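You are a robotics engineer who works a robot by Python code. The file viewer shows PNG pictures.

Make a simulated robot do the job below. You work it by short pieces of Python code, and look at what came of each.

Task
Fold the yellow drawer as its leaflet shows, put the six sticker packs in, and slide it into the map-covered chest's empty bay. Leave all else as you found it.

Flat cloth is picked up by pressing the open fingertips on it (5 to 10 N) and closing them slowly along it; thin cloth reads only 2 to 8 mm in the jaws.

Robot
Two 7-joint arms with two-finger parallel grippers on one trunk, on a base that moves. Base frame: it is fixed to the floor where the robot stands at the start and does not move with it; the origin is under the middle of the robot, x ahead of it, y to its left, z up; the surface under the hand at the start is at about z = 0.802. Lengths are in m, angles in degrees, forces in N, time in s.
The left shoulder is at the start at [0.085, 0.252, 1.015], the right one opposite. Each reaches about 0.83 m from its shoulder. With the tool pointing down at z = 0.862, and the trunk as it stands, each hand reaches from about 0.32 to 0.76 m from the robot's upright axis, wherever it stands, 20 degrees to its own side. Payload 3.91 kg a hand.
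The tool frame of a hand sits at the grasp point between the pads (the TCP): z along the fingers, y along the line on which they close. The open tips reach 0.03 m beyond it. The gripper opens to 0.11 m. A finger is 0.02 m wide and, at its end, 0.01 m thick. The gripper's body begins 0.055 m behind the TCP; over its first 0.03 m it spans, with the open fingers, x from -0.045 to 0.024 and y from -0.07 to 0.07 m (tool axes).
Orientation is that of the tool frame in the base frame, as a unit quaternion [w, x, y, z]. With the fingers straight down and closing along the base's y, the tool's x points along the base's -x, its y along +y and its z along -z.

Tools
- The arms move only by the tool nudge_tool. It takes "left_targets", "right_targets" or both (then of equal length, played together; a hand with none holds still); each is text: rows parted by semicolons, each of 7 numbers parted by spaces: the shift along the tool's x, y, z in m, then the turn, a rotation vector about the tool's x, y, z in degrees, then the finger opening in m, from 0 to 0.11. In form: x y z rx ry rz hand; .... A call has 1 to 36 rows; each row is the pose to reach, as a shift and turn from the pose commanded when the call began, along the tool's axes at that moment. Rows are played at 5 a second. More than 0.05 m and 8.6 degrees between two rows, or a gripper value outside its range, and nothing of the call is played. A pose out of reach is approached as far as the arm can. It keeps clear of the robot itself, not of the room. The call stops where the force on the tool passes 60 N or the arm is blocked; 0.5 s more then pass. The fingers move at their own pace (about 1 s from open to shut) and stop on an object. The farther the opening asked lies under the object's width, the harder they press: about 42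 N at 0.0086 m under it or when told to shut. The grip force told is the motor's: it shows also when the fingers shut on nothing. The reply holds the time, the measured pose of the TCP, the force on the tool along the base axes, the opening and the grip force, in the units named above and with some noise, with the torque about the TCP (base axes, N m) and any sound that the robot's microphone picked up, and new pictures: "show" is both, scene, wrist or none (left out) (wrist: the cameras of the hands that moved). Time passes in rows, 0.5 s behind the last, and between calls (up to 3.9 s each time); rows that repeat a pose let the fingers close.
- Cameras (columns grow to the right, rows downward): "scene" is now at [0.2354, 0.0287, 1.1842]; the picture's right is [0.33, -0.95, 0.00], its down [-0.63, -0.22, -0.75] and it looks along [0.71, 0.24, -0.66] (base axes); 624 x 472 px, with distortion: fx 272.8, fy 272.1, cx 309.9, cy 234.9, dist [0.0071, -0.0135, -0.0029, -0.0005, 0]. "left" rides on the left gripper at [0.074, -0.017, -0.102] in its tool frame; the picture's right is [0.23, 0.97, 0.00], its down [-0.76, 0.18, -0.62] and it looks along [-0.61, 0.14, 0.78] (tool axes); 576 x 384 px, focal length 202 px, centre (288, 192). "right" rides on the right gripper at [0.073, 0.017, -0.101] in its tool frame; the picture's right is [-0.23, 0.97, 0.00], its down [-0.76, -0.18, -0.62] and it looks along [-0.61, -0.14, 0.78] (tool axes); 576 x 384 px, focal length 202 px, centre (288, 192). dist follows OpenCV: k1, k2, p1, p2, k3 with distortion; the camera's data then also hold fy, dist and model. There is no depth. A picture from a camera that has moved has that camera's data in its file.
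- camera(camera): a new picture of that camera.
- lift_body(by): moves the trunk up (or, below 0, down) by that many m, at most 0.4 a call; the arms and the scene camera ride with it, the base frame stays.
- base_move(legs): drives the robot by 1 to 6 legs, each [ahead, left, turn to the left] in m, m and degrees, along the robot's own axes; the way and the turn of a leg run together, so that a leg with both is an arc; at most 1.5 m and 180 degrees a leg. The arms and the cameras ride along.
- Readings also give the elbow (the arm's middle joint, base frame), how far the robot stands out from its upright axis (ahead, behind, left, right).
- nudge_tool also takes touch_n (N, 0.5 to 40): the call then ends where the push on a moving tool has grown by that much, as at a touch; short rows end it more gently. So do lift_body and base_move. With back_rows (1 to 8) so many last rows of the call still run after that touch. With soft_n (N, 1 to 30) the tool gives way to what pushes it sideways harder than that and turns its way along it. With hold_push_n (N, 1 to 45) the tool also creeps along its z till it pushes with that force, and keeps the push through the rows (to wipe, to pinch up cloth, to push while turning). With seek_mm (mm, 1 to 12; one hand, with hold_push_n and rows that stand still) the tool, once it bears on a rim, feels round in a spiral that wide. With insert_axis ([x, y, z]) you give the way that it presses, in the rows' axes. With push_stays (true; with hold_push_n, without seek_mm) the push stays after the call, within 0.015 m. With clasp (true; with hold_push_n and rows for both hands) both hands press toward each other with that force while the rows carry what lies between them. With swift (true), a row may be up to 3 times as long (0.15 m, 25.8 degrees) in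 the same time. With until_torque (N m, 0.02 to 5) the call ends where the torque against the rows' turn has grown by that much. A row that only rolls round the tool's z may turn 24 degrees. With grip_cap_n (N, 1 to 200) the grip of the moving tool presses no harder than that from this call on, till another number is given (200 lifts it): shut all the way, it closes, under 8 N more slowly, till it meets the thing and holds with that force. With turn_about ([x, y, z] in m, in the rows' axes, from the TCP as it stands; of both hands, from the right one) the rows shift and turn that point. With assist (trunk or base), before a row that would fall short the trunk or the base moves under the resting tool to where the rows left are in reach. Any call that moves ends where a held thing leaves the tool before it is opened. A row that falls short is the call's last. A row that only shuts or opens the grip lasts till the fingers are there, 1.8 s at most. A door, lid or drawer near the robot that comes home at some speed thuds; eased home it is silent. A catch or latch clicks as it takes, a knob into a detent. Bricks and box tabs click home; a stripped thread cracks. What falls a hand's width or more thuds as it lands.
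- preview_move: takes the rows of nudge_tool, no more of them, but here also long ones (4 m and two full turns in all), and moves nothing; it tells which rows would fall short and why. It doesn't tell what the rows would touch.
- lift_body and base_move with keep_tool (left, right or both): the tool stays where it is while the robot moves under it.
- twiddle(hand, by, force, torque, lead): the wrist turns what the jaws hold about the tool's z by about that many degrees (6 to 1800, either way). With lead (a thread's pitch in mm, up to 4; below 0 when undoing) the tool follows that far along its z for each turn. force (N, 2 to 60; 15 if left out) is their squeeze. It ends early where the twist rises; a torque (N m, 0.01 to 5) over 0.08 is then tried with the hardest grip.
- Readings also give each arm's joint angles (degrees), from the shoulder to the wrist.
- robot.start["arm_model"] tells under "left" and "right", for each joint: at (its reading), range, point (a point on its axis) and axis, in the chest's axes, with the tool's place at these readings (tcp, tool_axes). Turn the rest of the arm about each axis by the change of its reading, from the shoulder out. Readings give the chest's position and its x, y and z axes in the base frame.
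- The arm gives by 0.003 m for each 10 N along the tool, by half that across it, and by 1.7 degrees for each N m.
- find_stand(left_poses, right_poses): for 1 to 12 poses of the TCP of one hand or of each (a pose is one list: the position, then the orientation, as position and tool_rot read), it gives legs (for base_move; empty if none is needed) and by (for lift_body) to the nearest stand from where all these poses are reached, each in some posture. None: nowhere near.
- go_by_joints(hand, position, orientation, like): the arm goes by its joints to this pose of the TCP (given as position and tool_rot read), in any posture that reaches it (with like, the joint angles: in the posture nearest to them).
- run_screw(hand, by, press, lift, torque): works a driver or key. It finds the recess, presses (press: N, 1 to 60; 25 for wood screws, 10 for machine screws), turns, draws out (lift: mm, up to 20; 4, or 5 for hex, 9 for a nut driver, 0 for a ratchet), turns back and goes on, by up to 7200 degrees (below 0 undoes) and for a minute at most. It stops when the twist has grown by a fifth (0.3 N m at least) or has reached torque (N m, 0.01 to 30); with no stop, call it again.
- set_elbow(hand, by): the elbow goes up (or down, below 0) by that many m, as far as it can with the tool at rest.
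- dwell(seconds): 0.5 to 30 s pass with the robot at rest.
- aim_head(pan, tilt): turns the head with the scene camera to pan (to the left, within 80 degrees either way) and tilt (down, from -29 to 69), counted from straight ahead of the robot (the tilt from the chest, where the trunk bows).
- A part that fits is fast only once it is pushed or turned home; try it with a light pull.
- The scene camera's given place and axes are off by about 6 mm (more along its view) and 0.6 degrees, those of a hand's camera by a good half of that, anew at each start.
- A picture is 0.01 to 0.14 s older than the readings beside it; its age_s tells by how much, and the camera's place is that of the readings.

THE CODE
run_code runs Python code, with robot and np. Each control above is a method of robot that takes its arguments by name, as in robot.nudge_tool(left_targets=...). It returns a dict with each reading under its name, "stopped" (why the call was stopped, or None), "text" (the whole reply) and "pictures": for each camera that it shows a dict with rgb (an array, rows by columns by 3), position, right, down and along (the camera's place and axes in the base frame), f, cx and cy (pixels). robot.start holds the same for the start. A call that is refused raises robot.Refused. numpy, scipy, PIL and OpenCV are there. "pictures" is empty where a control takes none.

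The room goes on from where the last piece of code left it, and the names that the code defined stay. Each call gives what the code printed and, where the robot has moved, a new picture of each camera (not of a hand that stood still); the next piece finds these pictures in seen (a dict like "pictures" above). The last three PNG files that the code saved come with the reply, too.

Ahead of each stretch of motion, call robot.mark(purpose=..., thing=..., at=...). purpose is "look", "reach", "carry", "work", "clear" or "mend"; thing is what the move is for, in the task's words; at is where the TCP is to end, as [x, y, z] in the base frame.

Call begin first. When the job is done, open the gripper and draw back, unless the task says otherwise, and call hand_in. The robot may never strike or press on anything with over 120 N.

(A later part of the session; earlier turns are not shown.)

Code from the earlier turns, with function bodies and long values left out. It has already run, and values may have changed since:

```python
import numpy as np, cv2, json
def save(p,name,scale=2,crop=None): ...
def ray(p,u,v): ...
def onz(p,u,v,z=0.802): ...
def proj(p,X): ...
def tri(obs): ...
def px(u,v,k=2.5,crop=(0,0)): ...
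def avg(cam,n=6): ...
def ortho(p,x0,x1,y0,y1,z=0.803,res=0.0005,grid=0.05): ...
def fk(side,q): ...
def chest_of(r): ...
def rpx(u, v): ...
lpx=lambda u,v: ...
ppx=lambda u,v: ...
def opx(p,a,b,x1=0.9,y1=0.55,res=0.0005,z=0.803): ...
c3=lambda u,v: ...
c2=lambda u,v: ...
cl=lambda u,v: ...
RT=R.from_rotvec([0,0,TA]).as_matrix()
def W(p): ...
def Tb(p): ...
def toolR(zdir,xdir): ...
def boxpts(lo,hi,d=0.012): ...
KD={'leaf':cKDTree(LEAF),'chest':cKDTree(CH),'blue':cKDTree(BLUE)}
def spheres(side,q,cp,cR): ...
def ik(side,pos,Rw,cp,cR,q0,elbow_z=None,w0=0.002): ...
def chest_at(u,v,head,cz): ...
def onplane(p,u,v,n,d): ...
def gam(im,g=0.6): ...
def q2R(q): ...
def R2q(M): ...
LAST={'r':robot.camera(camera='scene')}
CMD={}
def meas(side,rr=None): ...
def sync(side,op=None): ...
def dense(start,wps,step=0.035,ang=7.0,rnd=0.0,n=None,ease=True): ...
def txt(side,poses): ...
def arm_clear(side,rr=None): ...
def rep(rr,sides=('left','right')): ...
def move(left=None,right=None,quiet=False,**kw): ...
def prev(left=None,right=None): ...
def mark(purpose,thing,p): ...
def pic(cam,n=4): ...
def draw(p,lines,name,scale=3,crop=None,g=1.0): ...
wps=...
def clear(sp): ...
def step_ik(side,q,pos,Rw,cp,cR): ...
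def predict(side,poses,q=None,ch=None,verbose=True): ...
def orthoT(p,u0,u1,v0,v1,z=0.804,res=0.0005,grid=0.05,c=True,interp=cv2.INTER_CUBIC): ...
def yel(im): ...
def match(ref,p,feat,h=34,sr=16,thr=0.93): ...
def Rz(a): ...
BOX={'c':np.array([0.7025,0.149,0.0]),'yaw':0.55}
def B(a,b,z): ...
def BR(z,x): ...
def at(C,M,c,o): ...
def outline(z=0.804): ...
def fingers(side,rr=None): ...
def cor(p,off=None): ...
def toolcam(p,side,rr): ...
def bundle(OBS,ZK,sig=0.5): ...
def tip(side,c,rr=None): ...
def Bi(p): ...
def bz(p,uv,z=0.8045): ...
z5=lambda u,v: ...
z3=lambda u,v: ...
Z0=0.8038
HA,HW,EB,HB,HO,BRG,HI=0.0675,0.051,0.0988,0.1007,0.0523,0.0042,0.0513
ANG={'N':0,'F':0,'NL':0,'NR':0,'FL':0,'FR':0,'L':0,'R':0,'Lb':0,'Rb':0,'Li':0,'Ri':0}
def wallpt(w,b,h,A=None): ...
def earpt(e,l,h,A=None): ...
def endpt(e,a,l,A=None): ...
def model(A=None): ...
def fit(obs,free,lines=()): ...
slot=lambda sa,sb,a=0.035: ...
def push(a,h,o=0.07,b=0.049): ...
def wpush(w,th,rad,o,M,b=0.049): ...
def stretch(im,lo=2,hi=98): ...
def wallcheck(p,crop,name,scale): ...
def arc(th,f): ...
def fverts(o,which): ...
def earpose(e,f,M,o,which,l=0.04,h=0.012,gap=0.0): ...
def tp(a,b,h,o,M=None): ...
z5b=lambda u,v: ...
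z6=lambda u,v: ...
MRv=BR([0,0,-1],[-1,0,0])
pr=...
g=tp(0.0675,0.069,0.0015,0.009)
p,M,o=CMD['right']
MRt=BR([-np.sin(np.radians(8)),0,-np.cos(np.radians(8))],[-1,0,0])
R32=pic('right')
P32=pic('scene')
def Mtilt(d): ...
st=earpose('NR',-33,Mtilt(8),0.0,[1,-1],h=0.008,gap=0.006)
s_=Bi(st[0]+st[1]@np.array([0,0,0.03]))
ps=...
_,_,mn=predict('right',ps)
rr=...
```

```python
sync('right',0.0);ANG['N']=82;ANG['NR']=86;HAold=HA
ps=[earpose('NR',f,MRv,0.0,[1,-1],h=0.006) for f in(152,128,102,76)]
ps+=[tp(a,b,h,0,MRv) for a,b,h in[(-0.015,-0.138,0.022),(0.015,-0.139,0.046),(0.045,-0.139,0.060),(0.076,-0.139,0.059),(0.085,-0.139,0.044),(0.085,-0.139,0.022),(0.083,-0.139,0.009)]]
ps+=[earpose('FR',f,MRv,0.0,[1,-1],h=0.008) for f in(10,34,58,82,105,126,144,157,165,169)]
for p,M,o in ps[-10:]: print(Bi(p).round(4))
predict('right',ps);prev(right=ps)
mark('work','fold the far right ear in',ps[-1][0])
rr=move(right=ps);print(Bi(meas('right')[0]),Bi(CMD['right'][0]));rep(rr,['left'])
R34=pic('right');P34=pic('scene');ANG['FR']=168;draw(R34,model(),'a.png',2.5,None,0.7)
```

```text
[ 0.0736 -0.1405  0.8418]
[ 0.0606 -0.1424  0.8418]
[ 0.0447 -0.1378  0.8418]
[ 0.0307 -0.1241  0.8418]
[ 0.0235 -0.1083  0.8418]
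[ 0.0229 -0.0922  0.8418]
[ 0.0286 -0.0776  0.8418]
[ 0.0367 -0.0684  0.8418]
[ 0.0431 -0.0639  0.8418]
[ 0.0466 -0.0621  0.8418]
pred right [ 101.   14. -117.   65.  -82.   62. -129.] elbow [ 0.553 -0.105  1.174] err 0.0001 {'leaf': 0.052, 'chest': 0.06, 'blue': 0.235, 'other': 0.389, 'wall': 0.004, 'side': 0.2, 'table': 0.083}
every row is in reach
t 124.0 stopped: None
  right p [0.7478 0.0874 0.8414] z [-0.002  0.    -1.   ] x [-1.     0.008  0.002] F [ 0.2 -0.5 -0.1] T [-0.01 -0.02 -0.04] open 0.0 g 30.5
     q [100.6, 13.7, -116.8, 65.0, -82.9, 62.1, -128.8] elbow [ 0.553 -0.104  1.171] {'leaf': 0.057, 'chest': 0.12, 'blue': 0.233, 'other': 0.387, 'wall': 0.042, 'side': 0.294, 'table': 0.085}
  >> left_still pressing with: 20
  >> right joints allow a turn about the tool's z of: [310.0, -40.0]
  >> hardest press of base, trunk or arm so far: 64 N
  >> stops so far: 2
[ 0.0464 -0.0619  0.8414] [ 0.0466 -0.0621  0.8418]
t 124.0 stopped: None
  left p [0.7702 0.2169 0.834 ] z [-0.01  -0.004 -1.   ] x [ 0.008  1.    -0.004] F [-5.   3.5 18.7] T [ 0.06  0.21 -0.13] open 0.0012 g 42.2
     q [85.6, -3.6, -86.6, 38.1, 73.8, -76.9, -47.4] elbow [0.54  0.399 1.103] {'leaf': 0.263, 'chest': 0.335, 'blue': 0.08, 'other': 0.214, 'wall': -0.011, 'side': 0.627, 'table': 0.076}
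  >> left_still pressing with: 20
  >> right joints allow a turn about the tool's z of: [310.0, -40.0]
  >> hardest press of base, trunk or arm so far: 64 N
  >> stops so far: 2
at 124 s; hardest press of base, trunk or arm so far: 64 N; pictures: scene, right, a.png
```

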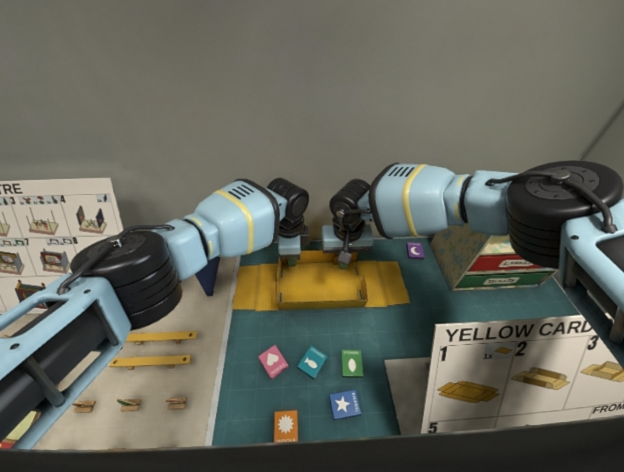

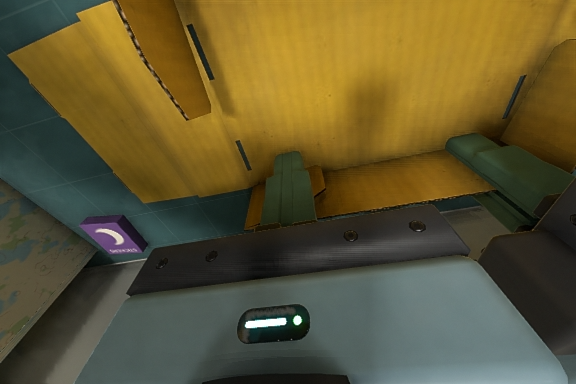

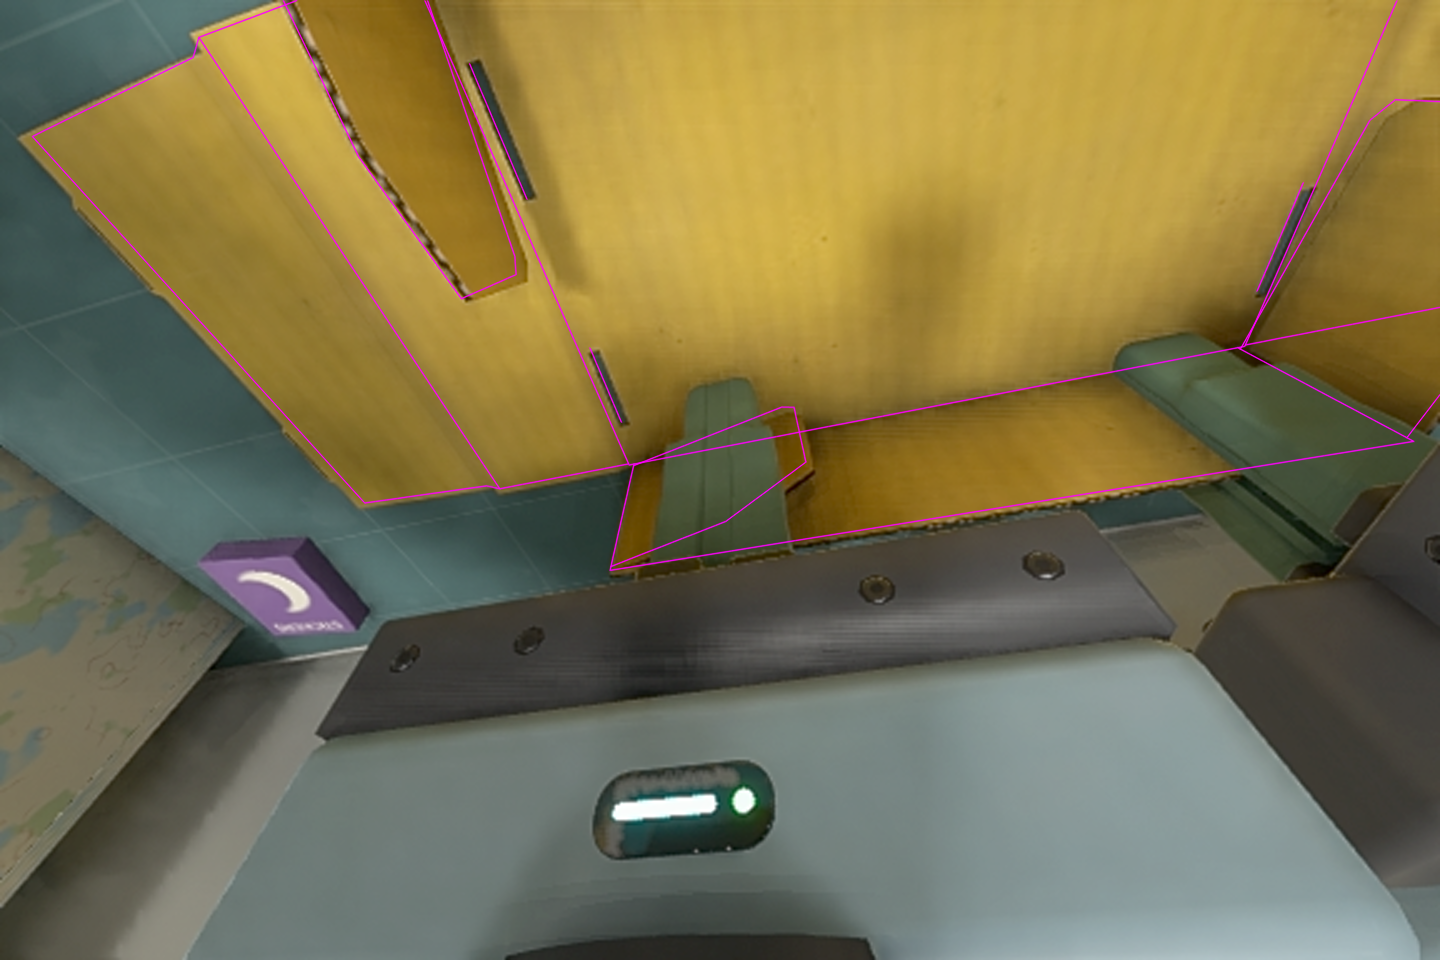

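```python
fit([(R34,px(503,130),slot(-1,-1)),(R34,px(609,388),slot(1,-1)),(R34,px(1285,242),slot(1,1))],['u','v','yaw'])
print('tip',bz(R34,px(20,138)),bz(R34,px(362,508)),'bridge',bz(R34,px(192,35)),bz(R34,px(500,492)),bz(R34,px(196,56)))
MRv=BR([0,0,-1],[-1,0,0])
def Me(e,t): 
    sb=1 if e=='L' else -1;t=np.radians(t);return BR([0,-sb*np.sin(t),-np.cos(t)],[-1,0,0])
def ep(e,x,h,t,o,fin='O',a=0.008,oc=None):
    "pad tip corner of the outer (O) or inner (I) finger at x inward of the end crease, h over the card's mid plane"
    sb=1 if e=='L' else -1;y=sb*o/2*(1 if fin=='O' else -1);M=Me(e,t)
    p=at(B(a,sb*(HB-x),Z0+h),M,(0,y,0.03),o);return (p[0],M,o if oc is None else oc)
def xh(side,e,fin='O'):
    sb=1 if e=='L' else -1;o=LAST['r'][side+'_opening'];p=tip(side,(0,sb*o/2*(1 if fin=='O' else -1),0.03));return np.array([HB-sb*p[1],p[2]-Z0,p[0]]).round(4)
ANG['FR']=86
ps=[earpose('FR',f,MRv,0.0,[1,-1],h=0.008) for f in(152,128,102,76)]
ps+=[ep('R',x,h,t,o,a=a) for x,h,t,o,a in[(-0.062,0.012,1,0.02,0.025),(-0.092,0.014,2,0.045,0.013),(-0.112,0.013,2.5,0.066,0.009),(-0.1145,0.010,2.5,0.066,0.009)]]
predict('right',ps)
mark('reach','right end wall of the yellow drawer',ps[-1][0])
rr=move(right=ps);print(xh('right','R'),xh('right','R','I'))
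R35=pic('right');draw(R35,model()+fingers('right'),'a.png',3,None,0.7)
```

```text
{'u': 701.8, 'v': 151.1, 'yaw': -0.6} res [ 0.9  0.6  0.1 -1.5 -1.1 -0.7]
tip [-0.0607 -0.2127  0.8045] [ 0.0644 -0.2116  0.8045] bridge [-0.0667 -0.1553  0.8045] [ 0.069  -0.1542  0.8045] [-0.0636 -0.1575  0.8045]
pred right [ 104.   35. -120.   84.  -86.   57. -132.] elbow [ 0.513 -0.219  1.194] err 0.0001 {'leaf': 0.062, 'chest': 0.028, 'blue': 0.243, 'other': 0.397, 'wall': 0.055, 'side': 0.179, 'table': 0.085}
t 126.1 stopped: None
  right p [ 0.7086 -0.0315  0.8443] z [ 0.     0.05  -0.999] x [-1.    0.01  0.  ] F [ 0.1 -0.3 -1. ] T [-0.02  0.01  0.  ] open 0.0664 g 0.1
     q [104.7, 34.5, -120.3, 83.7, -85.8, 56.6, -131.8] elbow [ 0.516 -0.218  1.191] {'leaf': 0.072, 'chest': 0.028, 'blue': 0.358, 'other': 0.51, 'wall': 0.08, 'side': 0.179, 'table': 0.086}
  >> left_still pressing with: 20
  >> right joints allow a turn about the tool's z of: [310.0, -40.0]
  >> hardest press of base, trunk or arm so far: 64 N
  >> stops so far: 2
[-0.1135  0.0089  0.0086] [-0.0471  0.0122  0.0086]
at 126 s; hardest press of base, trunk or arm so far: 64 N; pictures: scene, right, a.png
```

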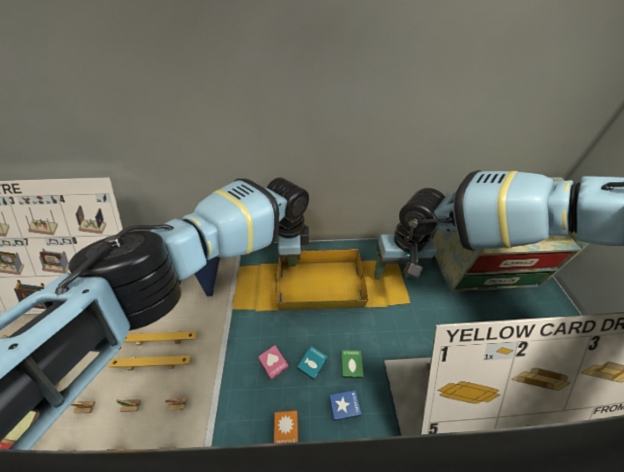

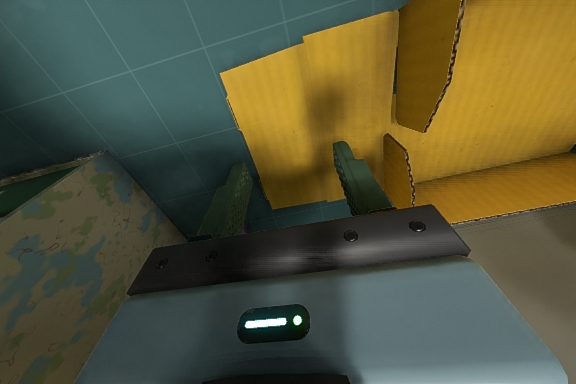

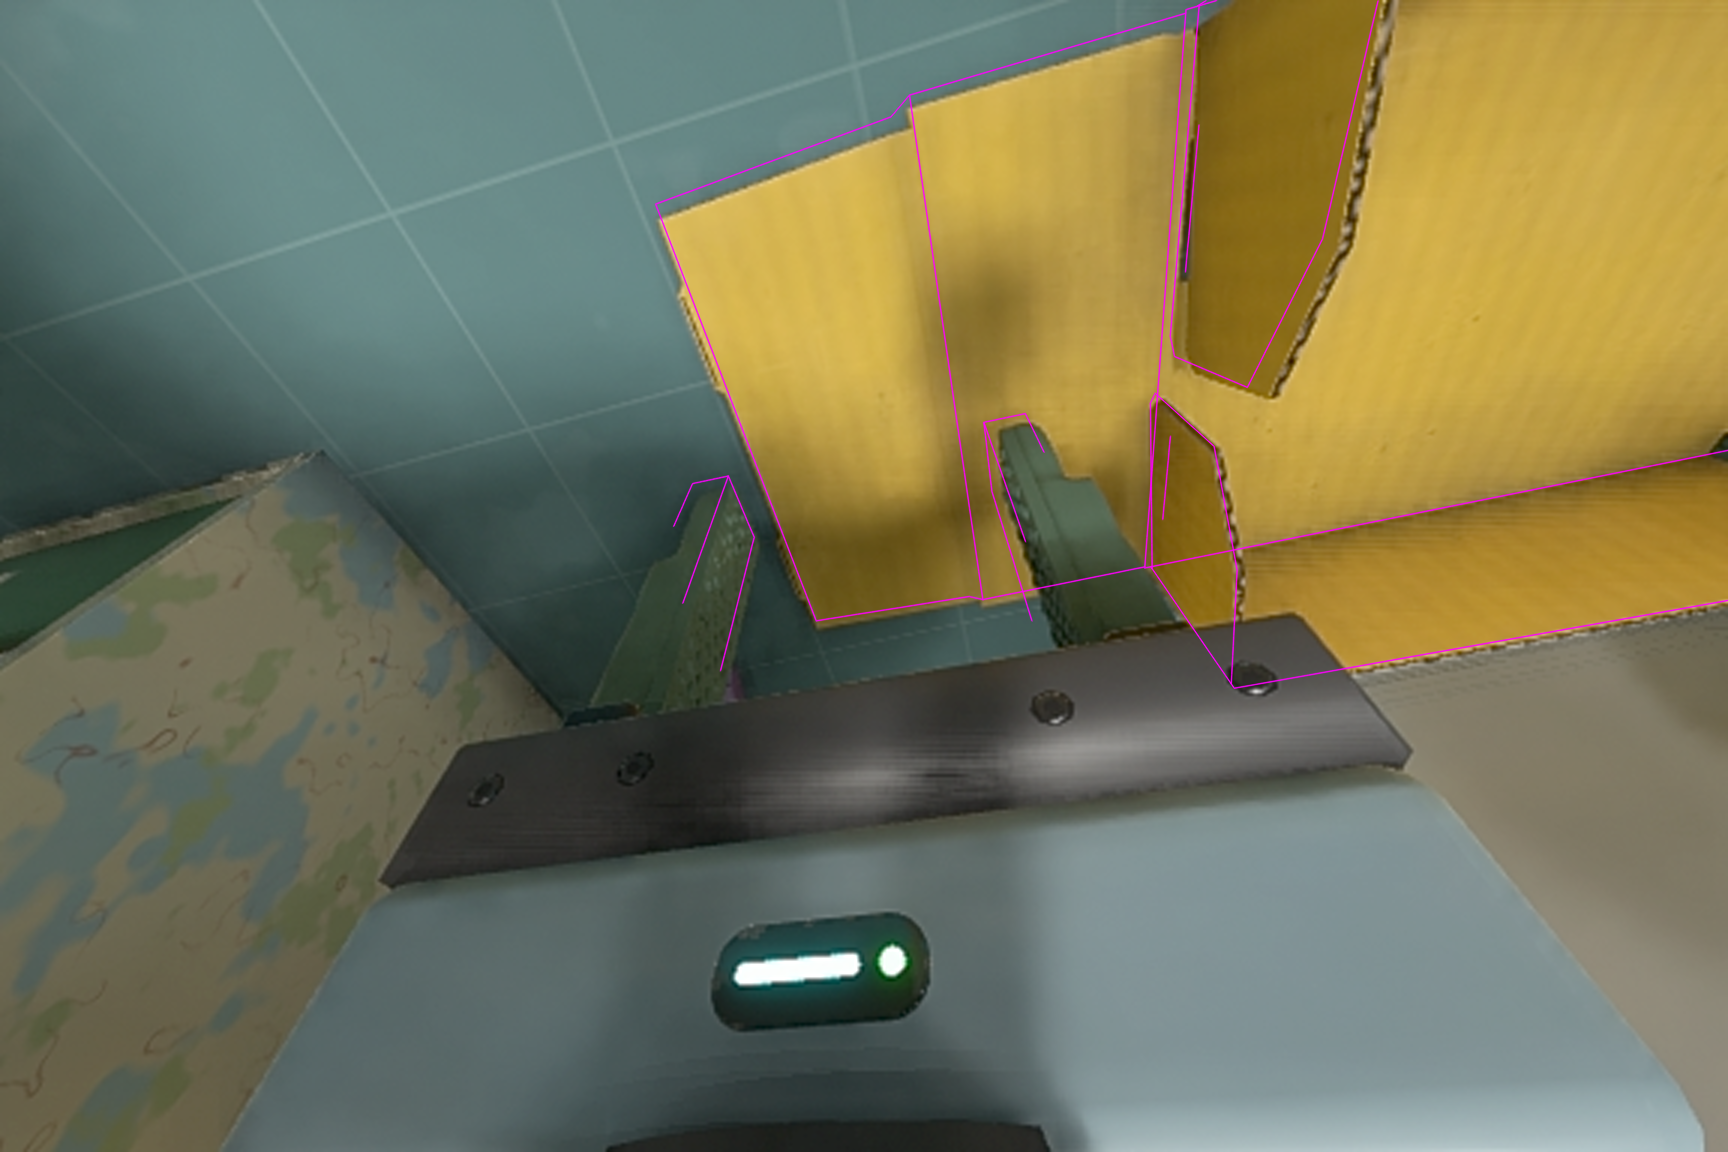

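```python
fit([(R35,z3(660,219),lambda:endpt('R',-0.0615,HO+BRG+HI)),(R35,z3(820,627),lambda:endpt('R',0.0615,HO+BRG+HI)),(R35,z3(909,108),lambda:endpt('R',-0.067,HO))],['u','v','yaw'])
sync('right',0.066)
def flift(side,e,a=0.008,x0=-0.1112):
    sb=1 if e=='L' else -1;inw=Rz(BOX['yaw'])@np.array([0,-sb,0])
    ps=[ep(e,x0,h,2.6,0.066,a=a) for h in(0.004,0.001,-0.001,-0.002,-0.003,-0.004,-0.005,-0.006)]
    rr=move(**{side:ps},touch_n=4,quiet=True);print('touch',rr['stopped'],xh(side,e),xh(side,e,'I'))
    if not rr['stopped'] or xh(side,e)[1]>0.0003: return False
    p,M,o=CMD[side];g=(p+inw*0.001+[0,0,-0.0006],M,0.0)
    rr=move(**{side:[g,g]},grip_cap_n=5.5,quiet=True);F=Tb(rr[side+'_contact_force']);print('edge',F,rr[side+'_opening'],rr[side+'_grasp_force'],xh(side,e),xh(side,e,'I'))
    if -F@inw<5: return False
    p,M,o=CMD[side]
    rr=move(**{side:[(p+inw*d+[0,0,dz],M,0.0) for d,dz in[(.0006,.0008),(.001,.0016),(.0013,.0025),(.0016,.0035),(.0019,.0045),(.0022,.0055)]]})
    print(xh(side,e));return True
mark('work','fold the right end wall up',ep('R',-0.002,0.04,10,0.05)[0])
ok=flift('right','R');rep(LAST['r'],['left'])
R36=pic('right');draw(R36,model(),'a.png',3,None,0.7)
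```

```text
{'u': 702.4, 'v': 151.3, 'yaw': 0.0} res [-0.2 -0.1  0.2 -0.5  0.1  0.3]
touch stopped in row 7 (right hand): the force on the tool changed by as much as was asked; the commanded pose now lies on the row's line, as far along as the tool got [-0.1116 -0.0015  0.0091] [-0.0453  0.001   0.0091]
edge [-0.346  -6.7941  1.4   ] 0.0562 3.8 [-0.1092 -0.0008  0.0084] [-0.053   0.001   0.0088]
t 130.5 stopped: None
  right p [ 0.7115 -0.0301  0.8383] z [ 0.001  0.03  -1.   ] x [-1.     0.008 -0.001] F [-0.9 -8.2  0. ] T [-0.24  0.02  0.  ] open 0.0564 g 4.6
     q [104.0, 33.5, -120.4, 82.7, -86.6, 56.8, -131.2] elbow [ 0.517 -0.214  1.187] {'leaf': 0.067, 'chest': 0.026, 'blue': 0.357, 'other': 0.51, 'wall': 0.08, 'side': 0.182, 'table': 0.079}
  >> left_still pressing with: 20
  >> right joints allow a turn about the tool's z of: [310.0, -40.0]
  >> hardest press of base, trunk or arm so far: 64 N
  >> stops so far: 2
[-0.108   0.0037  0.0089]
t 130.5 stopped: None
  left p [0.7706 0.2169 0.834 ] z [-0.006 -0.003 -1.   ] x [ 0.008  1.    -0.003] F [-4.2  3.9 20.5] T [ 0.05  0.16 -0.19] open 0.0012 g 41.8
     q [85.8, -3.1, -86.6, 39.2, 73.6, -76.9, -46.9] elbow [0.536 0.402 1.101] {'leaf': 0.262, 'chest': 0.333, 'blue': 0.082, 'other': 0.215, 'wall': -0.01, 'side': 0.624, 'table': 0.076}
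  >> left_still pressing with: 20
  >> right joints allow a turn about the tool's z of: [310.0, -40.0]
  >> hardest press of base, trunk or arm so far: 64 N
  >> stops so far: 2
at 131 s; hardest press of base, trunk or arm so far: 64 N; pictures: scene, right, a.png
```

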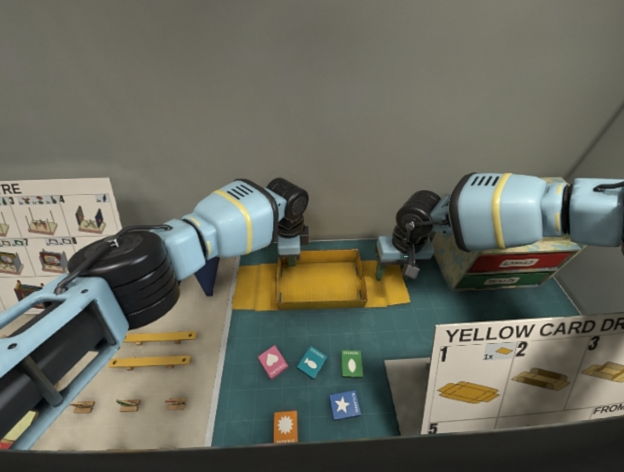

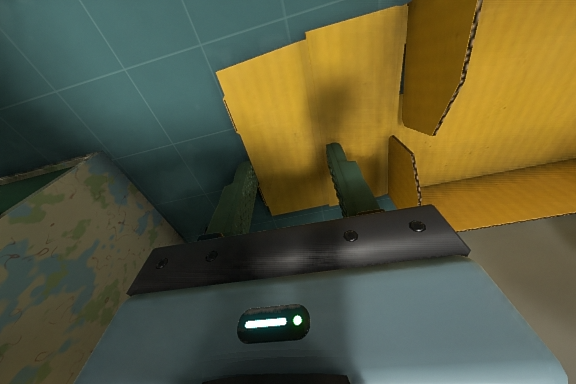

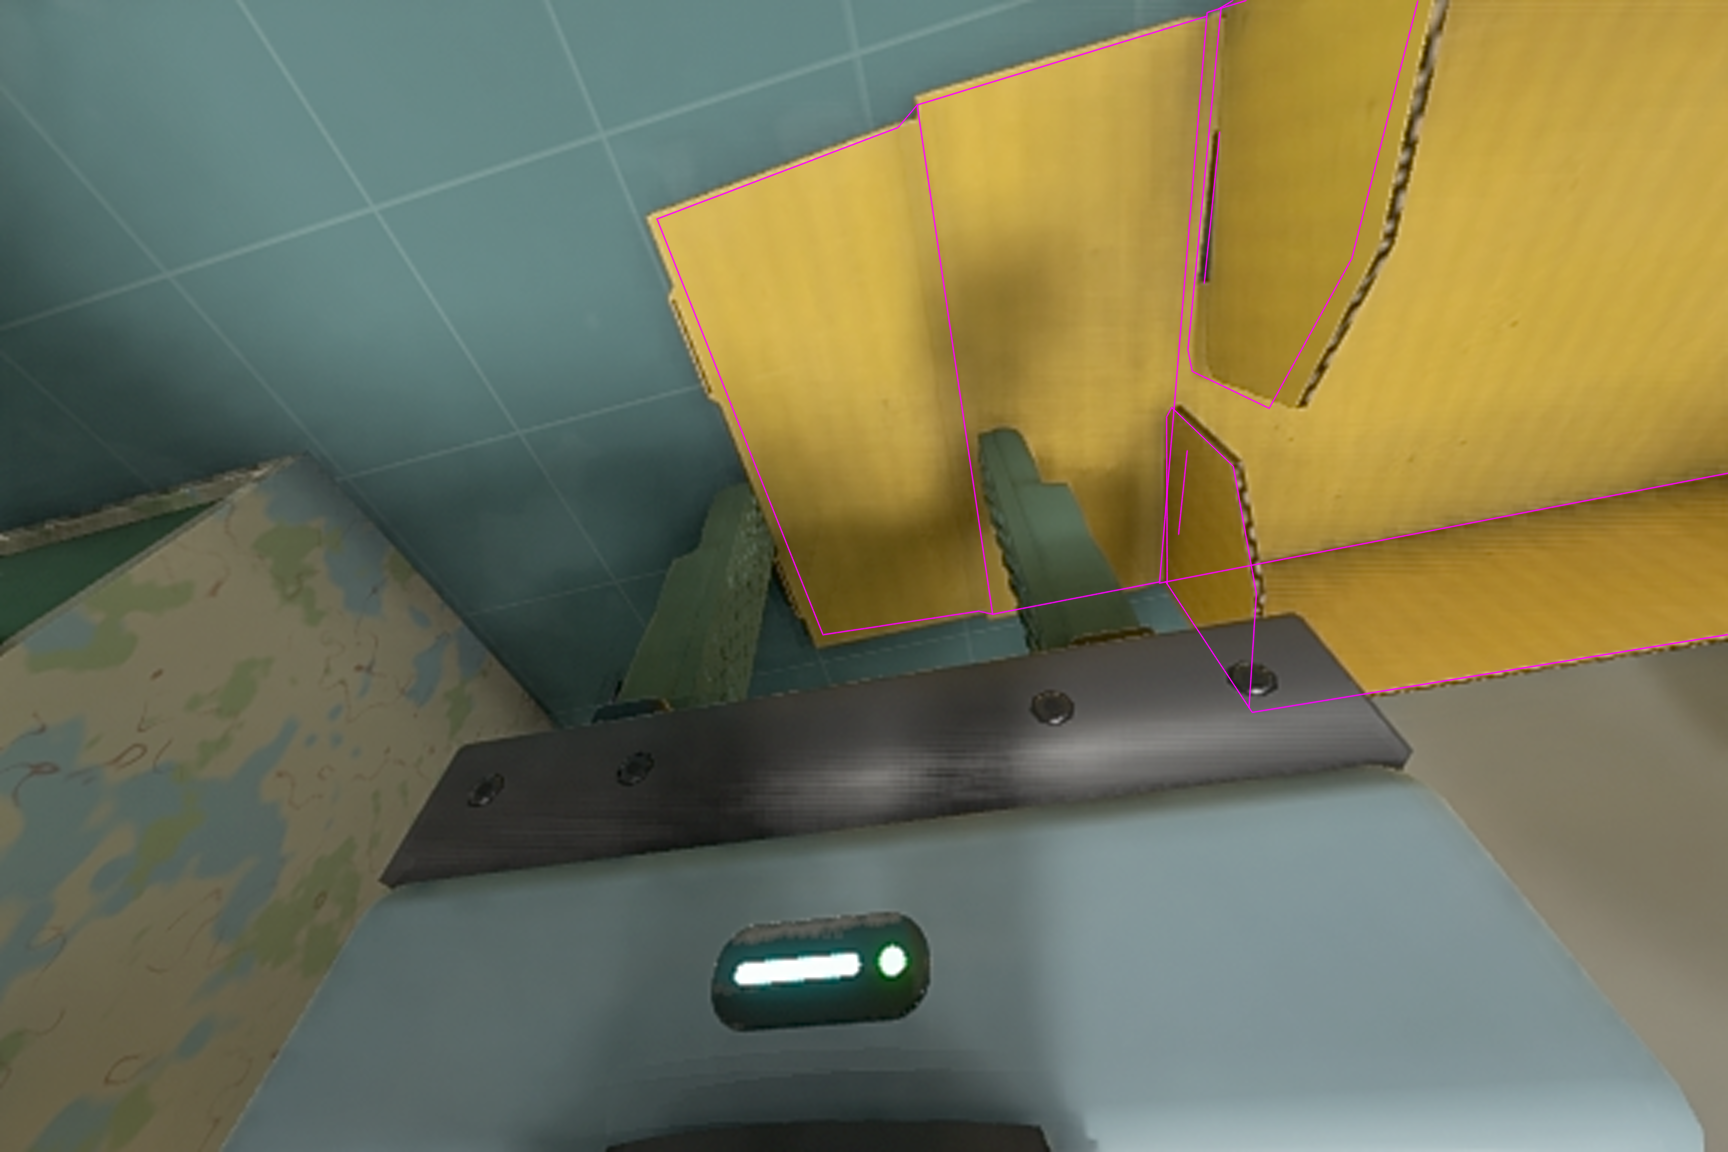

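```python
import inspect
ps_=pic('scene');pr_=pic('right');pl_=pic('left')
ANG['R']=2
draw(ps_,[],'s.png',scale=2)
draw(pr_,model()+fingers('right'),'r.png',scale=2)
draw(pl_,[],'l.png',scale=2)
rep(LAST['r']);print(xh('right','R'),xh('right','R','I'))
print(KD)
```

```text
t 130.5 stopped: None
  left p [0.7706 0.2169 0.834 ] z [-0.006 -0.003 -1.   ] x [ 0.008  1.    -0.003] F [-4.2  3.9 20.5] T [ 0.05  0.16 -0.19] open 0.0012 g 41.8
     q [85.8, -3.1, -86.6, 39.2, 73.6, -76.9, -46.9] elbow [0.536 0.402 1.101] {'leaf': 0.262, 'chest': 0.333, 'blue': 0.082, 'other': 0.215, 'wall': -0.01, 'side': 0.624, 'table': 0.076}
  right p [ 0.7115 -0.0301  0.8383] z [ 0.001  0.03  -1.   ] x [-1.     0.008 -0.001] F [-0.9 -8.2  0. ] T [-0.24  0.02  0.  ] open 0.0564 g 4.6
     q [104.0, 33.5, -120.4, 82.7, -86.6, 56.8, -131.2] elbow [ 0.517 -0.214  1.187] {'leaf': 0.067, 'chest': 0.026, 'blue': 0.357, 'other': 0.51, 'wall': 0.08, 'side': 0.182, 'table': 0.079}
  >> left_still pressing with: 20
  >> right joints allow a turn about the tool's z of: [310.0, -40.0]
  >> hardest press of base, trunk or arm so far: 64 N
  >> stops so far: 2
[-0.108   0.0037  0.0089] [-0.0516  0.0054  0.0093]
{'leaf': <scipy.spatial._ckdtree.cKDTree object at 0x7faeb0e04660>, 'chest': <scipy.spatial._ckdtree.cKDTree object at 0x7faeb11113f0>, 'blue': <scipy.spatial._ckdtree.cKDTree object at 0x7faeb0e04eb0>, 'other': <scipy.spatial._ckdtree.cKDTree object at 0x7faeb1111460>}
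at 133 s; hardest press of base, trunk or arm so far: 64 N; pictures: s.png, r.png, l.png
```

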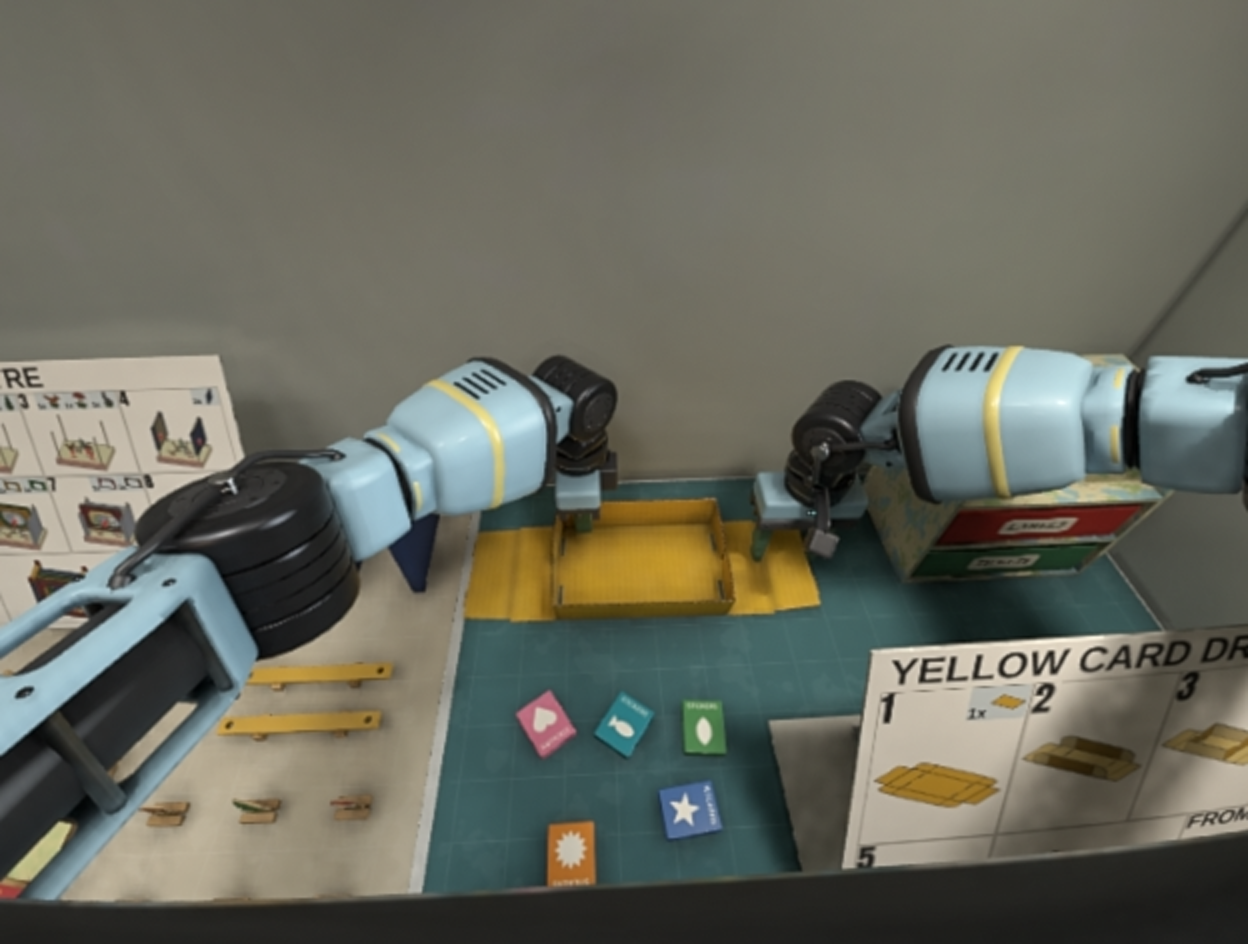

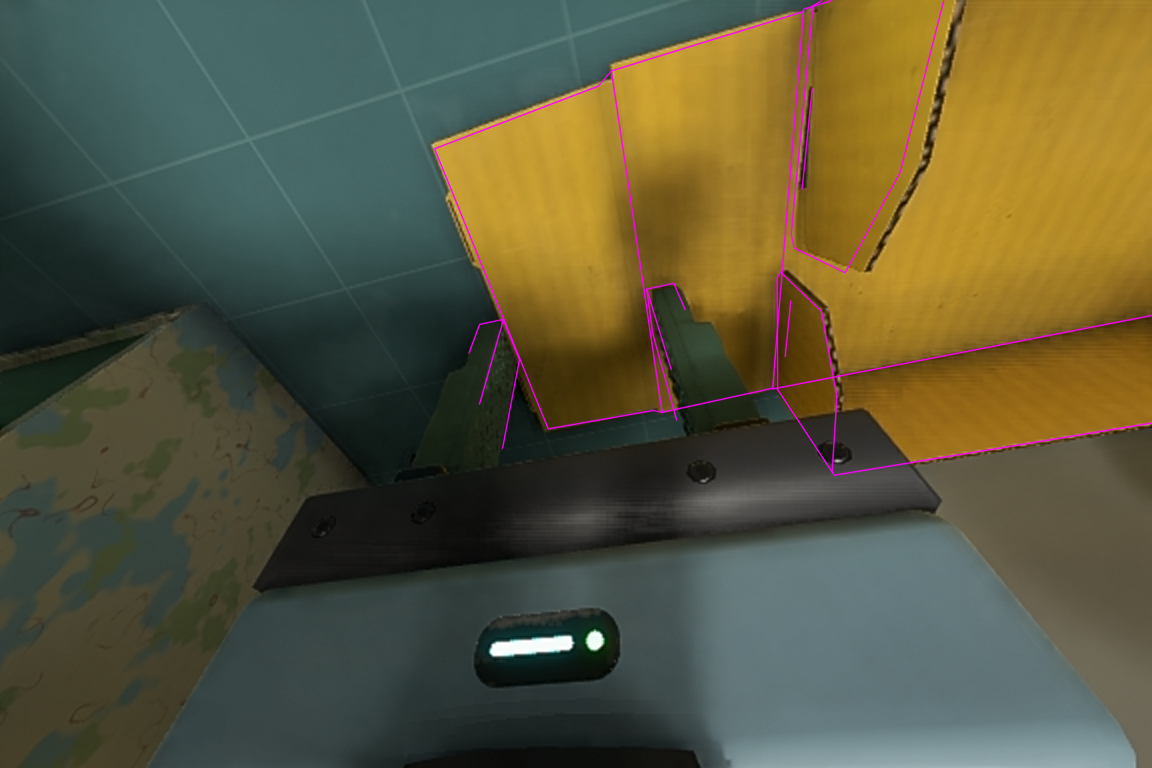

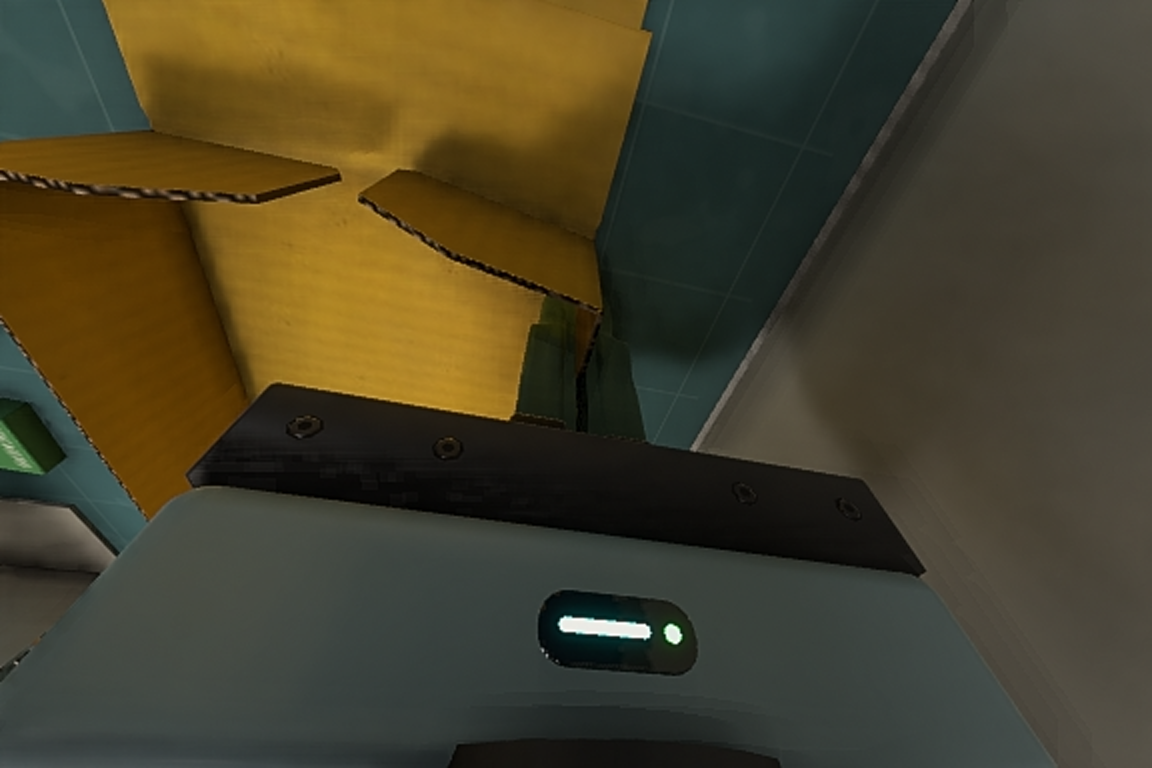

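```python
def arcrows(side,e,th0=6,L=0.053):
    sb=1 if e=='L' else -1;inw=Rz(BOX['yaw'])@np.array([0,-sb,0]);p,M,o=CMD[side];rows=[];t0=np.radians(th0)
    for th,ex in[(7.5,.0002),(9,.0004),(12,.0008),(16,.0012),(21,.0017),(27,.0025),(33,.004),(39,.006),(44,.009)]:
        t=np.radians(th);rows.append((p+inw*(L*(np.cos(t0)-np.cos(t))+ex)+[0,0,L*(np.sin(t)-np.sin(t0))],M,0.0))
    return rows
rows=arcrows('right','R')
predict('right',rows)
mark('work','yellow drawer: right end wall',rows[-1][0])
rr=move(right=rows)
print(xh('right','R'),xh('right','R','I'))
pr_=pic('right');draw(pr_,fingers('right'),'r.png',scale=2)
ps_=pic('scene');draw(ps_,[],'s.png',scale=5,crop=(240,200,460,340))
```

```text
pred right [ 107.   31. -119.   85.  -85.   60. -128.] elbow [ 0.523 -0.205  1.205] err 0.0001 {'leaf': 0.067, 'chest': 0.031, 'blue': 0.329, 'other': 0.481, 'wall': 0.078, 'side': 0.185, 'table': 0.081}
t 136.3 stopped: None
  right p [ 0.7115 -0.0029  0.8708] z [ 0.002  0.04  -0.999] x [-1.     0.    -0.002] F [ 0.1 -0.9 -0.3] T [-0.06  0.   -0.03] open 0.0408 g 0.8
     q [107.0, 32.2, -118.8, 85.7, -85.9, 59.7, -128.1] elbow [ 0.522 -0.206  1.204] {'leaf': 0.081, 'chest': 0.06, 'blue': 0.33, 'other': 0.482, 'wall': 0.08, 'side': 0.191, 'table': 0.111}
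  >> left_still pressing with: 20
  >> right joints allow a turn about the tool's z of: [300.0, -40.0]
  >> hardest press of base, trunk or arm so far: 64 N
  >> stops so far: 2
[-0.0727  0.0362  0.0091] [-0.0319  0.0378  0.0091]
at 137 s; hardest press of base, trunk or arm so far: 64 N; pictures: scene, right, r.png, s.png
```

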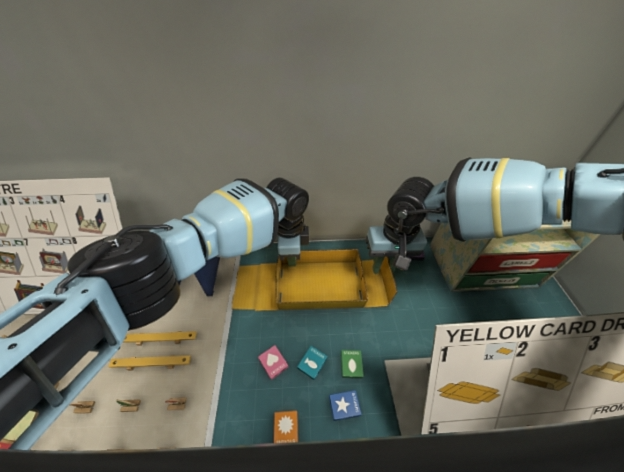

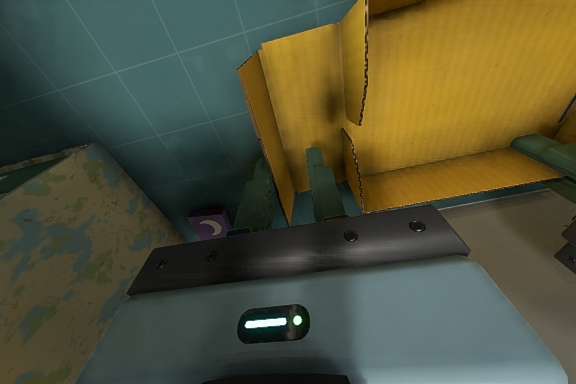

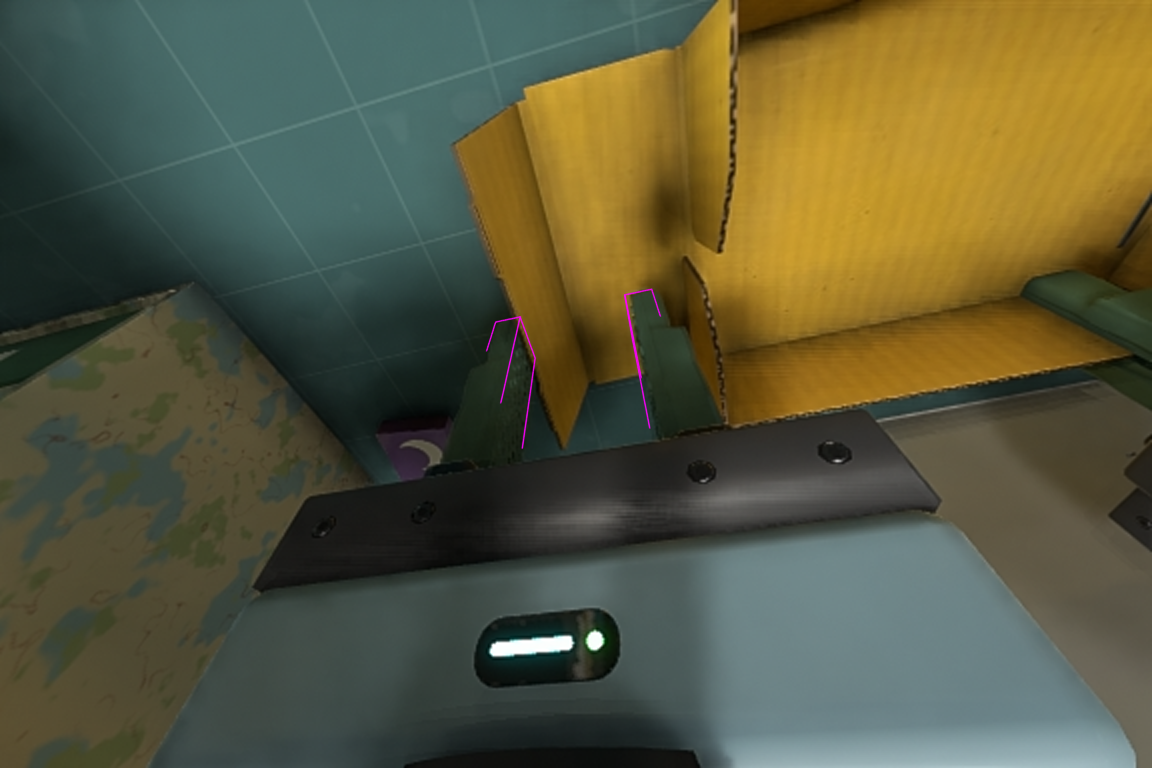

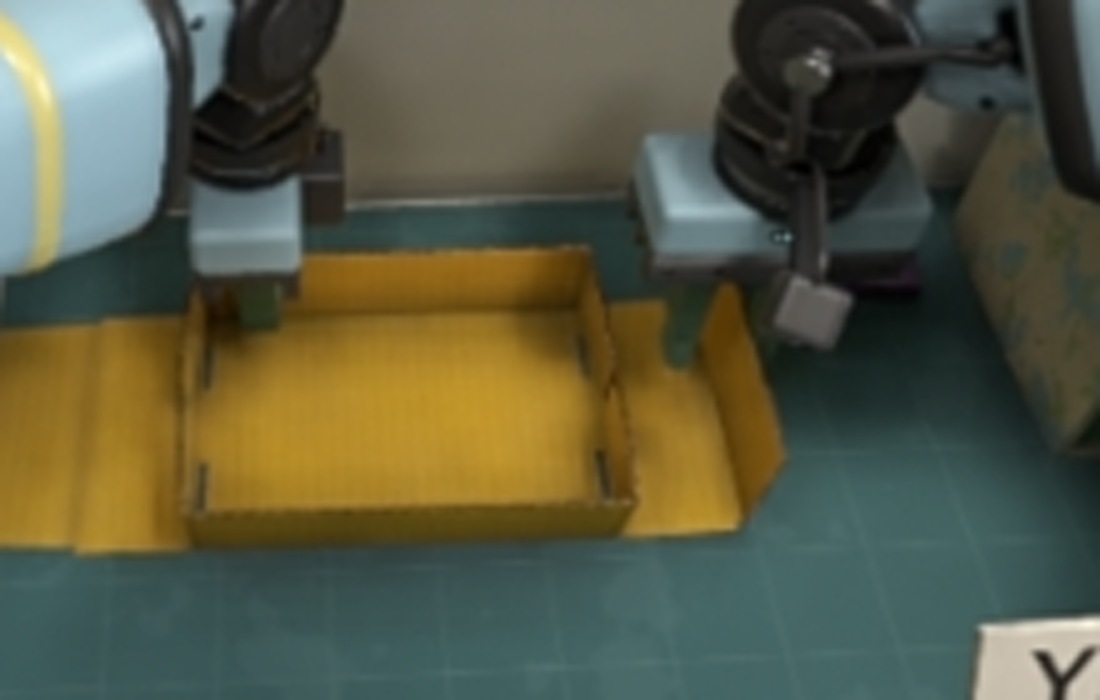

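```python
r0=robot.camera(camera='right');print(r0['right_opening'],r0['time']);LAST['r']=r0
print(xh('right','R'),xh('right','R','I'))
o0=r0['right_opening'];CMD['right']=(CMD['right'][0],CMD['right'][1],o0)
x0=xh('right','R')[0]
wps=[ep('R',x0+0.012,0.039,7,o0+0.002),ep('R',x0+0.028,0.041,10,0.046),ep('R',-0.025,0.041,10,0.05),ep('R',-0.003,0.041,10,0.05)]
rows=dense(CMD['right'],wps,step=0.009,ang=4,rnd=0.003)
print(len(rows))
for p,M,o in rows:
    O=Bi(p+M@[0,-o/2,.03]);I=Bi(p+M@[0,o/2,.03]);print(round(HB+O[1],4),round(O[2]-Z0,4),'|',round(HB+I[1],4),round(I[2]-Z0,4),round(o,4))
predict('right',rows)
```

```text
Traceback (most recent call last):
  File "code68", line 1, in <module>
    r0=robot.camera(camera='right');print(r0['right_opening'],r0['time']);LAST['r']=r0
                                          ~~^^^^^^^^^^^^^^^^^
KeyError: 'right_opening'
at 139 s; hardest press of base, trunk or arm so far: 64 N; pictures: none, as the robot has not moved
```

```python
print(r0.keys(), r0['text'])
pr_=pic('right',2);draw(pr_,fingers('right'),'r.png',scale=2)
```

```text
dict_keys(['stopped', 'text', 'taken', 'pictures']) taken
at 139 s; hardest press of base, trunk or arm so far: 64 N; pictures: r.png
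```

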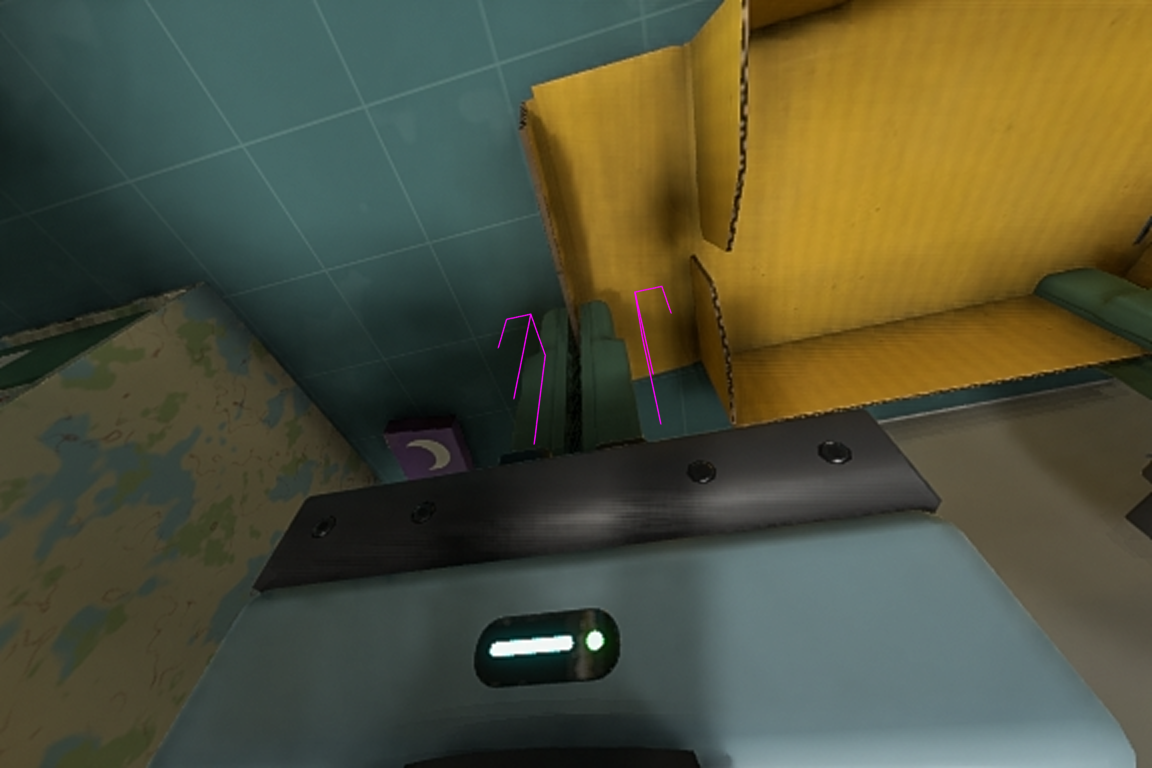

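```python
pc=cor(pr_)
for al_ in (0,5,10,15,20):
    A=dict(ANG);A['R']=al_
    print(al_,(proj(pc,np.array([W(B(*endpt('R',a,l,A))) for a,l in[(-.067,0),(-.067,HO),(.067,0),(.067,HO)]]))*2+.5).round().tolist())
A=dict(ANG);A.update(R=8,Rb=42,Ri=42)
draw(pr_,model(A),'r.png',scale=4,crop=(200,0,440,240))
draw(pr_,[],'r2.png',scale=4,crop=(200,0,440,240))
```

```text
0 [[684.0, 44.0], [535.0, 90.0], [702.0, 359.0], [606.0, 379.0]]
5 [[684.0, 44.0], [535.0, 90.0], [702.0, 359.0], [608.0, 384.0]]
10 [[684.0, 44.0], [536.0, 90.0], [702.0, 359.0], [609.0, 389.0]]
15 [[684.0, 44.0], [538.0, 90.0], [702.0, 359.0], [612.0, 394.0]]
20 [[684.0, 44.0], [541.0, 90.0], [702.0, 359.0], [615.0, 399.0]]
at 139 s; hardest press of base, trunk or arm so far: 64 N; pictures: r.png, r2.png
```

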